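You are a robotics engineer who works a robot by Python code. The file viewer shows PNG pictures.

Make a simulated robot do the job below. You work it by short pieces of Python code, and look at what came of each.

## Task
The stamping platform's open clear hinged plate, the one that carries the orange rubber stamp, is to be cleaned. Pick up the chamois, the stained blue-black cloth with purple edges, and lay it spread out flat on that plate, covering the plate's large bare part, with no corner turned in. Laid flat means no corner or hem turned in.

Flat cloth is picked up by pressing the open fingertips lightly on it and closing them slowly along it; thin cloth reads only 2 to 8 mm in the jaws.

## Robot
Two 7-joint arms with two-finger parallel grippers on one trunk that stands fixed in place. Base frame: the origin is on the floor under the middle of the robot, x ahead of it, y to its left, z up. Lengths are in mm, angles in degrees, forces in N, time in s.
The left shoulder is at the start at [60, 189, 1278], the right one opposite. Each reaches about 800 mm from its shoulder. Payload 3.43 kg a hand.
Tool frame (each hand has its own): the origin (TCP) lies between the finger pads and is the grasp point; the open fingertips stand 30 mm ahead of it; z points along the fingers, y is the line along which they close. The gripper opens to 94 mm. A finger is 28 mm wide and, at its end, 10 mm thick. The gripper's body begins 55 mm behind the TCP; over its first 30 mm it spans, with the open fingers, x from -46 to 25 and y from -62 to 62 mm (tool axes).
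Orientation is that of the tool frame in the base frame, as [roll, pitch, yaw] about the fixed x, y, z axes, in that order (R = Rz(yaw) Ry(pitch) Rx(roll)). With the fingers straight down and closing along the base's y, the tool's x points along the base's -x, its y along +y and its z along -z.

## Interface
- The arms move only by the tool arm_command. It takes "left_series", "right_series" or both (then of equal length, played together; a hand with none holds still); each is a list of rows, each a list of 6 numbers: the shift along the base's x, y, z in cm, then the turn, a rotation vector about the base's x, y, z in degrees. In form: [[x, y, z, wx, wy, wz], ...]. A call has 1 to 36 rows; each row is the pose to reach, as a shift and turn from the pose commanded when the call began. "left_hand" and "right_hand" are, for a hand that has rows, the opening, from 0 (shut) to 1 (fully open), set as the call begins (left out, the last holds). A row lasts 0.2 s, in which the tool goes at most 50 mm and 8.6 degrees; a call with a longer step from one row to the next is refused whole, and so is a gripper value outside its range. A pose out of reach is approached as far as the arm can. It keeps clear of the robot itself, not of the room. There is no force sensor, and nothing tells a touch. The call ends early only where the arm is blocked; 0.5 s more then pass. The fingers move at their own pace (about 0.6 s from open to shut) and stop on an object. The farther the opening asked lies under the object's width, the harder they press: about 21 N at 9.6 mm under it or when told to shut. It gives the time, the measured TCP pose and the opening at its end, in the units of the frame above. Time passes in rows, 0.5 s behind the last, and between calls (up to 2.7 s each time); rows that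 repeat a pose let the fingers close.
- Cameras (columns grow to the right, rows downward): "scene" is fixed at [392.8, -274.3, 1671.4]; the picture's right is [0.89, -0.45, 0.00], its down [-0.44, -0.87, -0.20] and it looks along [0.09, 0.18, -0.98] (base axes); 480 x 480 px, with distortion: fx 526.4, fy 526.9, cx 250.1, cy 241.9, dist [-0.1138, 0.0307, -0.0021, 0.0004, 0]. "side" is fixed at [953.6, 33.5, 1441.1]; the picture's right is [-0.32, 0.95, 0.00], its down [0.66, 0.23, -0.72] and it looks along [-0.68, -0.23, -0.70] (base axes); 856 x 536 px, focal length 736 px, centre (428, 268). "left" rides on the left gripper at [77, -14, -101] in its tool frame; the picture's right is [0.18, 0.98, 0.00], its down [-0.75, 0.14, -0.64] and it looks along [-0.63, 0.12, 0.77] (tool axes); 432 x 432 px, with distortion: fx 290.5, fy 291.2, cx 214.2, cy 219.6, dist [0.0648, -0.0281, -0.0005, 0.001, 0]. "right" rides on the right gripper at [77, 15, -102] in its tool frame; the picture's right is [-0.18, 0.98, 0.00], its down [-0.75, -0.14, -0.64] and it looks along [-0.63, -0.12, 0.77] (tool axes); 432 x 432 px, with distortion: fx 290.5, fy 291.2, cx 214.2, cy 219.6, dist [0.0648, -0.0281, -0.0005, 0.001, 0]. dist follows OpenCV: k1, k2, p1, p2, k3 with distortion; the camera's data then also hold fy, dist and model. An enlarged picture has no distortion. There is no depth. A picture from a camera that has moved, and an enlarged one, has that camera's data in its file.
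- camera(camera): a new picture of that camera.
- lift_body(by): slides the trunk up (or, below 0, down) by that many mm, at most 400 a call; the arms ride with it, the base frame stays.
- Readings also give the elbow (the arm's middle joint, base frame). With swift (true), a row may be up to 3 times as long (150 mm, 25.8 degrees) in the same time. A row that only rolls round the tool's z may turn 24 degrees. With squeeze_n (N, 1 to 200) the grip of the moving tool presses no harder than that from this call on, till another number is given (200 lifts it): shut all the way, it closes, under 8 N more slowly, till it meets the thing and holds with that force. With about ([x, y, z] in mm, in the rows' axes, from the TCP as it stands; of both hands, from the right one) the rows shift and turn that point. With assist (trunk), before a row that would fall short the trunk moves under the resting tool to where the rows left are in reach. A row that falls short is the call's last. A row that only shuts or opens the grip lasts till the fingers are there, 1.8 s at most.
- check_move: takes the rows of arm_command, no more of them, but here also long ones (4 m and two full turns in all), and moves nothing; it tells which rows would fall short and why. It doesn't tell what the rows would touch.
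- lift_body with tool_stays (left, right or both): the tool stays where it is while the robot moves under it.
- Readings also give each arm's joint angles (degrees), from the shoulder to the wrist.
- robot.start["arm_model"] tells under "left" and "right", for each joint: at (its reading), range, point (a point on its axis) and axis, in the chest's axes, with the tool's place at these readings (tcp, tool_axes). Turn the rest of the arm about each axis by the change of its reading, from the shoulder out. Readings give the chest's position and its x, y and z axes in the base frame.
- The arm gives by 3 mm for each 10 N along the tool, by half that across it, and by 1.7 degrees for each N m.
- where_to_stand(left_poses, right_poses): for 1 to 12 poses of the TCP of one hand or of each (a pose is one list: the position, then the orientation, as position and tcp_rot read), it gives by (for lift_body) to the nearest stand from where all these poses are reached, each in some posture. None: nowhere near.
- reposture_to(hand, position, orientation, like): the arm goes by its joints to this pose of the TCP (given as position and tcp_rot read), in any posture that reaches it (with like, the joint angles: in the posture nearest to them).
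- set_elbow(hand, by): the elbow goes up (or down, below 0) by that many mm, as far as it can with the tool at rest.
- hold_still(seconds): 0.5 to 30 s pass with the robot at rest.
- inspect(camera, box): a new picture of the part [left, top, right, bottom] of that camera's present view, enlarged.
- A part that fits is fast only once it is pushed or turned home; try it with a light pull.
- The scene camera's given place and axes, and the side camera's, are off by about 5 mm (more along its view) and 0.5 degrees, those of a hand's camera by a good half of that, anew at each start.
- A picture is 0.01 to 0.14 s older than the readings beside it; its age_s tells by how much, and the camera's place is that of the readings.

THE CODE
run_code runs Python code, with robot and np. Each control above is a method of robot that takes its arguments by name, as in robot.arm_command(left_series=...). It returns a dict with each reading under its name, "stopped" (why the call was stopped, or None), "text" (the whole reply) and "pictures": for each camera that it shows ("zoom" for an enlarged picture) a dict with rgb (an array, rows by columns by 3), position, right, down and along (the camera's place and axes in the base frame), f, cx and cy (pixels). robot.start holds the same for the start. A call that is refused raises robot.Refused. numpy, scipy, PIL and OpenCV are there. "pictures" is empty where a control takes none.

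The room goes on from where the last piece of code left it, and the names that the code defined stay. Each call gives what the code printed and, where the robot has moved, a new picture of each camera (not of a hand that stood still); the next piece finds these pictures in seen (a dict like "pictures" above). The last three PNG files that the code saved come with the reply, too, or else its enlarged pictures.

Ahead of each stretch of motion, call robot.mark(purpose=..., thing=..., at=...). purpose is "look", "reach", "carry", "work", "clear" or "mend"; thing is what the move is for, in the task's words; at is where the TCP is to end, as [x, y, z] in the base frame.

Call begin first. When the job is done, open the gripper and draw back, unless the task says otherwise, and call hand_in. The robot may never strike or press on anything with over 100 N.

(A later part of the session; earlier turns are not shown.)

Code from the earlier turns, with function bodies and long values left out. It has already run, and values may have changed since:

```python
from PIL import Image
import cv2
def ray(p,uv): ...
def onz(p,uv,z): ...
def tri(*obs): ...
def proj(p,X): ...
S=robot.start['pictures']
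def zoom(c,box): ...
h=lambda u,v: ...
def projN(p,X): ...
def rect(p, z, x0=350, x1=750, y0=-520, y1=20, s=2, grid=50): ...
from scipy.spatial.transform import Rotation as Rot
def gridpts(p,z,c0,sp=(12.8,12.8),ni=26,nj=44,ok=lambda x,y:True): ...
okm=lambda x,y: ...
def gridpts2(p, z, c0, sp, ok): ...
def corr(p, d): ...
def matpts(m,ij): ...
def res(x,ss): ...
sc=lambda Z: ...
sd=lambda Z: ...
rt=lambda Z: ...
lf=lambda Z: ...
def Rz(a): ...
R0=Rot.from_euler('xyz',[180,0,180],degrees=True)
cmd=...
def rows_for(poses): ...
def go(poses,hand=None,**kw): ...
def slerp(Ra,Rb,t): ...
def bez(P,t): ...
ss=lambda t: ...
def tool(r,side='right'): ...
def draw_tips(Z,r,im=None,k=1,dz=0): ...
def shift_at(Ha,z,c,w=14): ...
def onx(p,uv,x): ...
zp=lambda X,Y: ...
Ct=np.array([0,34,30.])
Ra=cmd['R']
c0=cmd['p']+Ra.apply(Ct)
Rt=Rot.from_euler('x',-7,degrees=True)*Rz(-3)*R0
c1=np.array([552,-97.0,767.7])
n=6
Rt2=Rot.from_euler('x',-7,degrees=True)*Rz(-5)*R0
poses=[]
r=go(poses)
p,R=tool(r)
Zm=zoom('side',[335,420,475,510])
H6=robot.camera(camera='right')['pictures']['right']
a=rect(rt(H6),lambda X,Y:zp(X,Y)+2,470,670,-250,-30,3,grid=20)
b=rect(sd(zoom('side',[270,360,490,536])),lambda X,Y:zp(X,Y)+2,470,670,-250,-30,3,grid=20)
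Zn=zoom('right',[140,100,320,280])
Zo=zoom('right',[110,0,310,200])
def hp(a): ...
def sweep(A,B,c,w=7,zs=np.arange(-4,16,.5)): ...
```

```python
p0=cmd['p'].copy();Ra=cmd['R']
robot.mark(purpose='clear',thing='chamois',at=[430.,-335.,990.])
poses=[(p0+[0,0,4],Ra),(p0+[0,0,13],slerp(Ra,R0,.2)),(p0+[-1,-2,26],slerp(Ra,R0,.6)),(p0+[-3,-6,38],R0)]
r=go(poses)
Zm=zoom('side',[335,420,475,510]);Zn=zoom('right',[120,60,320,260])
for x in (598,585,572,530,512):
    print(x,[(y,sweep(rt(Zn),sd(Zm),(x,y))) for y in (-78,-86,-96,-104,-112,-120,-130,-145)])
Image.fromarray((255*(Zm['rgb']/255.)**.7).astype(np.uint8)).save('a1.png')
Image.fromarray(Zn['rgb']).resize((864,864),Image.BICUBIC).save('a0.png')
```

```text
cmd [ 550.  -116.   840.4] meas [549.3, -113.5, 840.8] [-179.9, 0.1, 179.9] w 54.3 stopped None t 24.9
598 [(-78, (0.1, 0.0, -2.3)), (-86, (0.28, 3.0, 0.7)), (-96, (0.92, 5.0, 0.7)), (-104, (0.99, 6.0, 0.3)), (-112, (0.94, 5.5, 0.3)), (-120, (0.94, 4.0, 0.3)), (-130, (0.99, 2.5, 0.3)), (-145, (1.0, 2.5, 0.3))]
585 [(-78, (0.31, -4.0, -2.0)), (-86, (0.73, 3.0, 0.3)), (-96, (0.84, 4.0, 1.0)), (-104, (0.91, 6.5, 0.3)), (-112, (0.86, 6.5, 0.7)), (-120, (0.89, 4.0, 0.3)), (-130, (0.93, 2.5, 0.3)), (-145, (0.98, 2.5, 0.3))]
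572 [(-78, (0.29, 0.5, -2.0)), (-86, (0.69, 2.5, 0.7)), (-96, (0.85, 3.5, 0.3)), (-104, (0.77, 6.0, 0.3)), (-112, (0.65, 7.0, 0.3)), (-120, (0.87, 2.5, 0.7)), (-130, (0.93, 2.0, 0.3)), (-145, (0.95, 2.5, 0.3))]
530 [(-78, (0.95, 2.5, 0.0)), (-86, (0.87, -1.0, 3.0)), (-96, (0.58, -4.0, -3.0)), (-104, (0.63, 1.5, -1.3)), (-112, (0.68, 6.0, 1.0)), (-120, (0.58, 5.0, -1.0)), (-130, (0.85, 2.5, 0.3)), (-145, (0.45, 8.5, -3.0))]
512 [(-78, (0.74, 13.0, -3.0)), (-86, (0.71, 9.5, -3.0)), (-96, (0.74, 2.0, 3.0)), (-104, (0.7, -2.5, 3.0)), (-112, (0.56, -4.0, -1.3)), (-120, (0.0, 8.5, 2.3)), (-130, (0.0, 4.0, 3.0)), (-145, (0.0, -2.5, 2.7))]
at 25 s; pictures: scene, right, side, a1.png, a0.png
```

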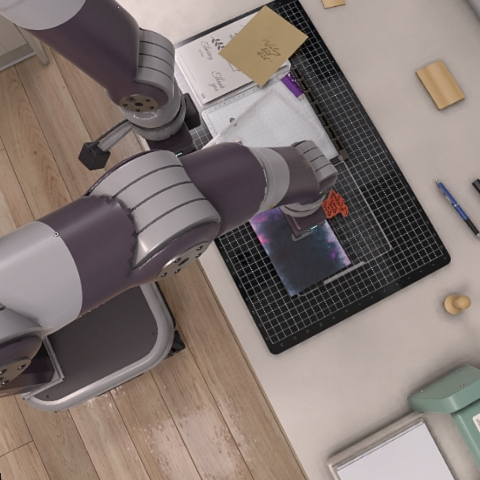

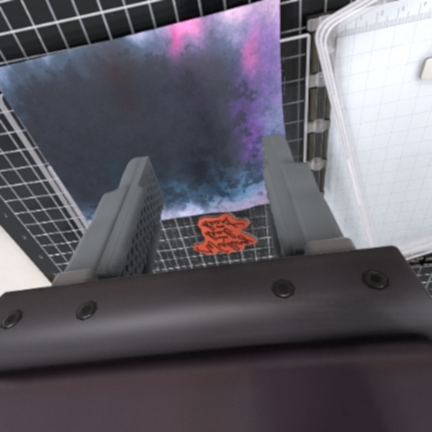

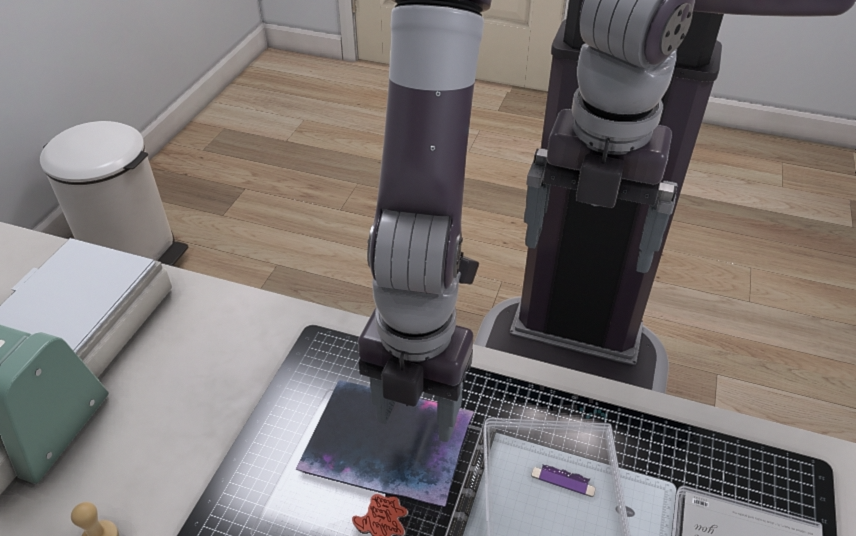

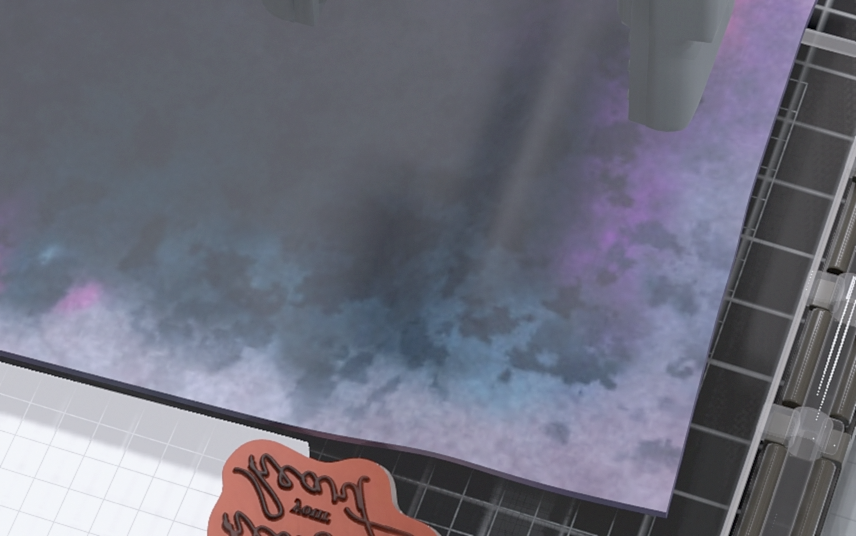

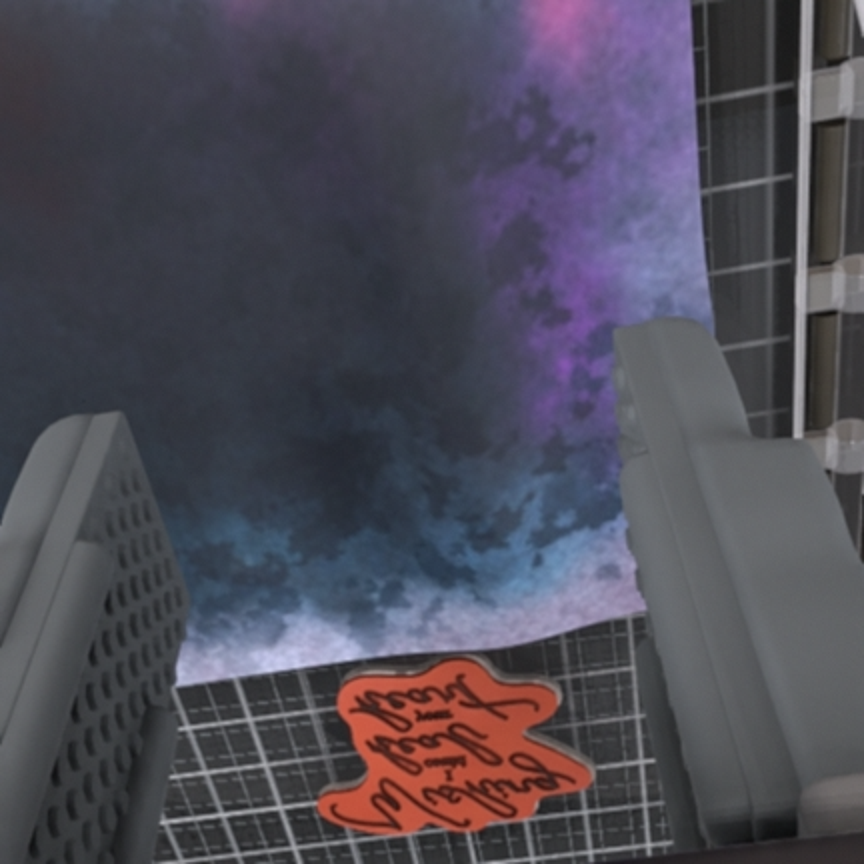

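```python
p0=cmd['p'].copy();n=10
P=[p0,p0+[-5,-15,70],[470,-270,975],[390,-345,985]]
robot.mark(purpose='clear',thing='chamois',at=[390.,-345.,985.])
r=go([(bez(P,ss(k/n)),R0) for k in range(1,n+1)],hand=1,squeeze_n=200)
Zl=zoom('scene',[230,160,400,330]);Zm=zoom('side',[270,360,500,536])
Image.fromarray(rect(sc(Zl),lambda X,Y:zp(X,Y)+2,470,710,-260,-20,3.5,grid=20)).save('a0.png')
Image.fromarray((255*(Zm['rgb']/255.)**.7).astype(np.uint8)).save('a1.png')
a=S['scene']['rgb'].astype(int);b=robot.camera(camera='scene')['pictures']['scene']['rgb'].astype(int)
Image.fromarray(np.uint8(np.clip(np.abs(a-b)*3,0,255))).resize((960,960)).save('a2.png')
```

```text
cmd [ 390. -345.  985.] meas [387.7, -344.7, 985.0] [-180.0, 0.1, 179.9] w 94.0 stopped None t 27.4
at 27 s; pictures: scene, right, side, a0.png, a1.png, a2.png
```

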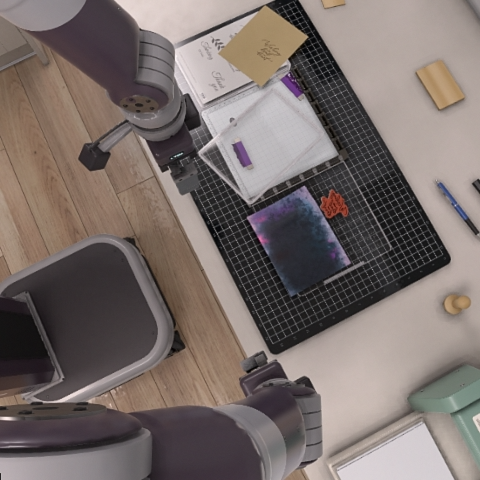

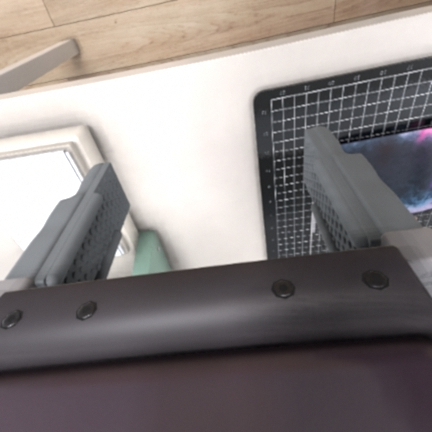

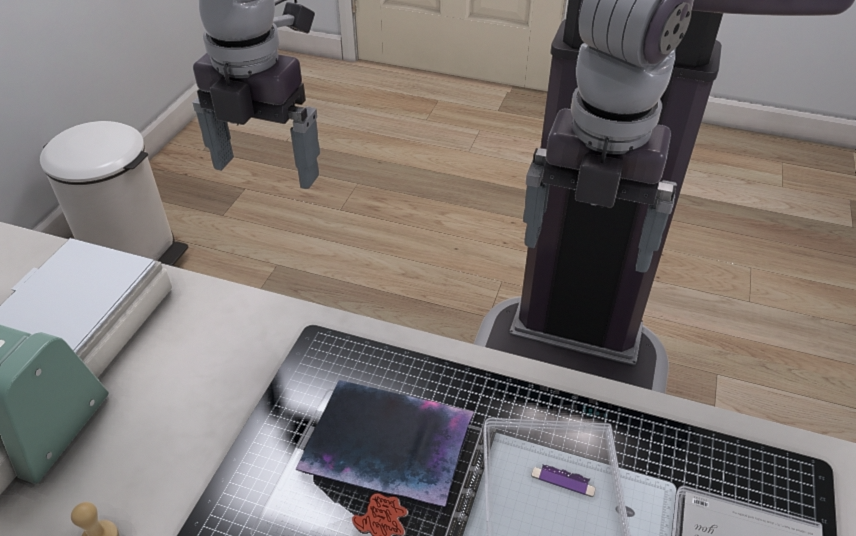

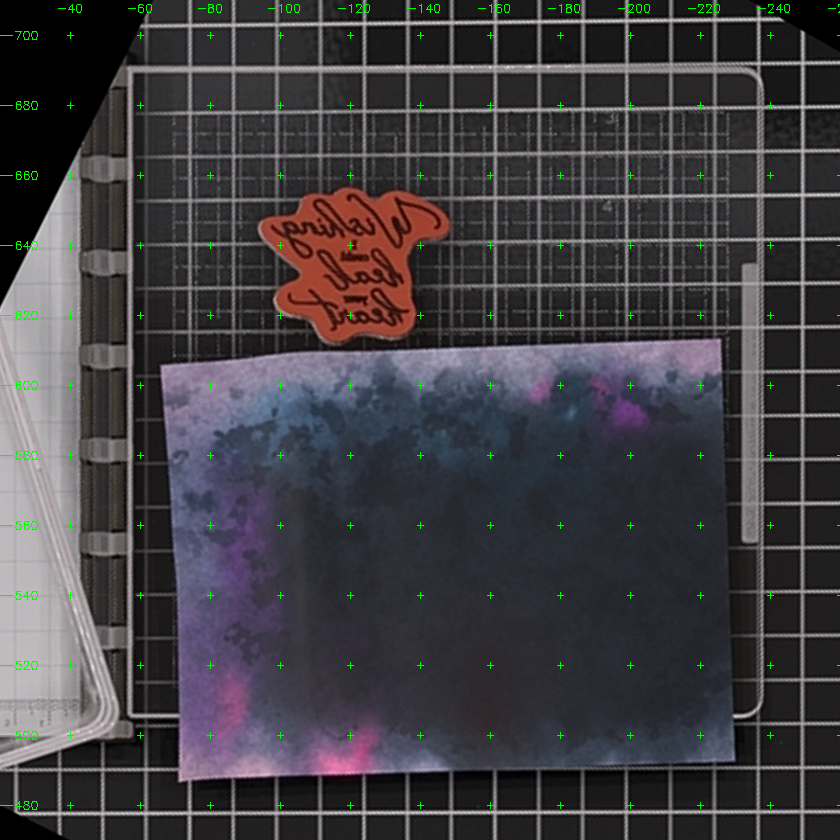

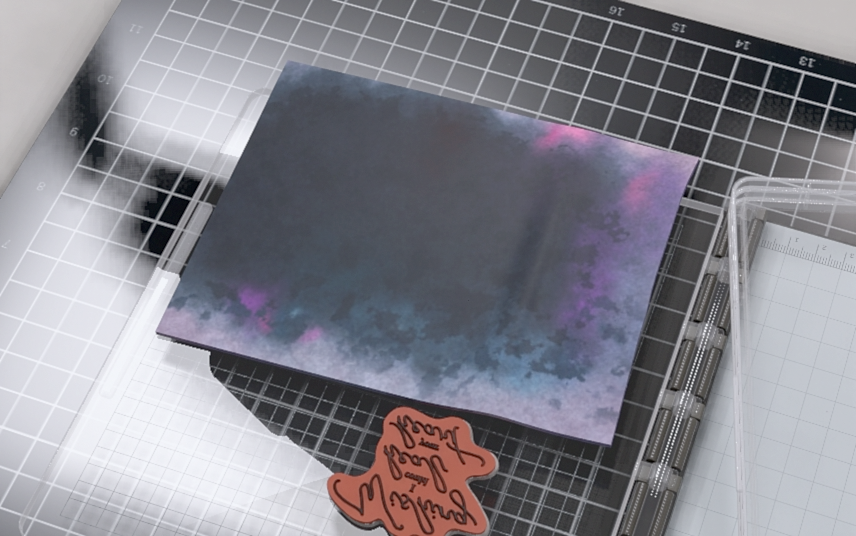

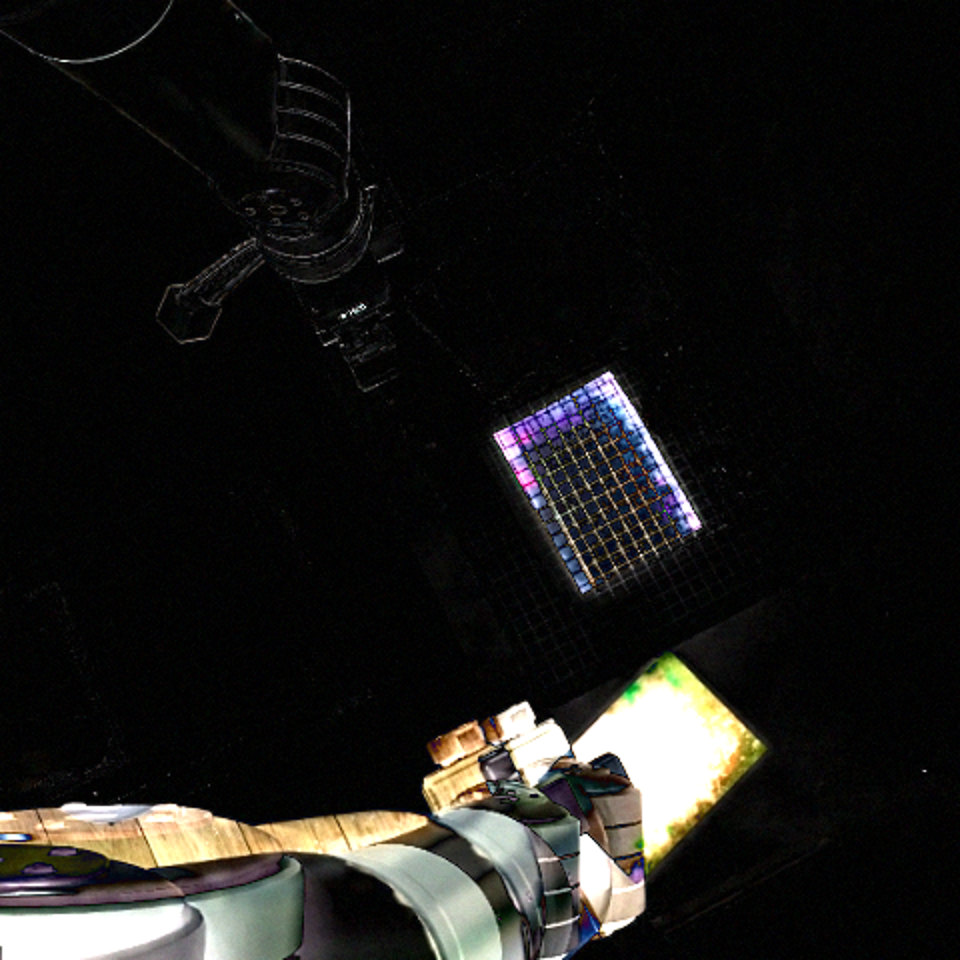

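Request:
hand_in()

```text
Handed in.
```

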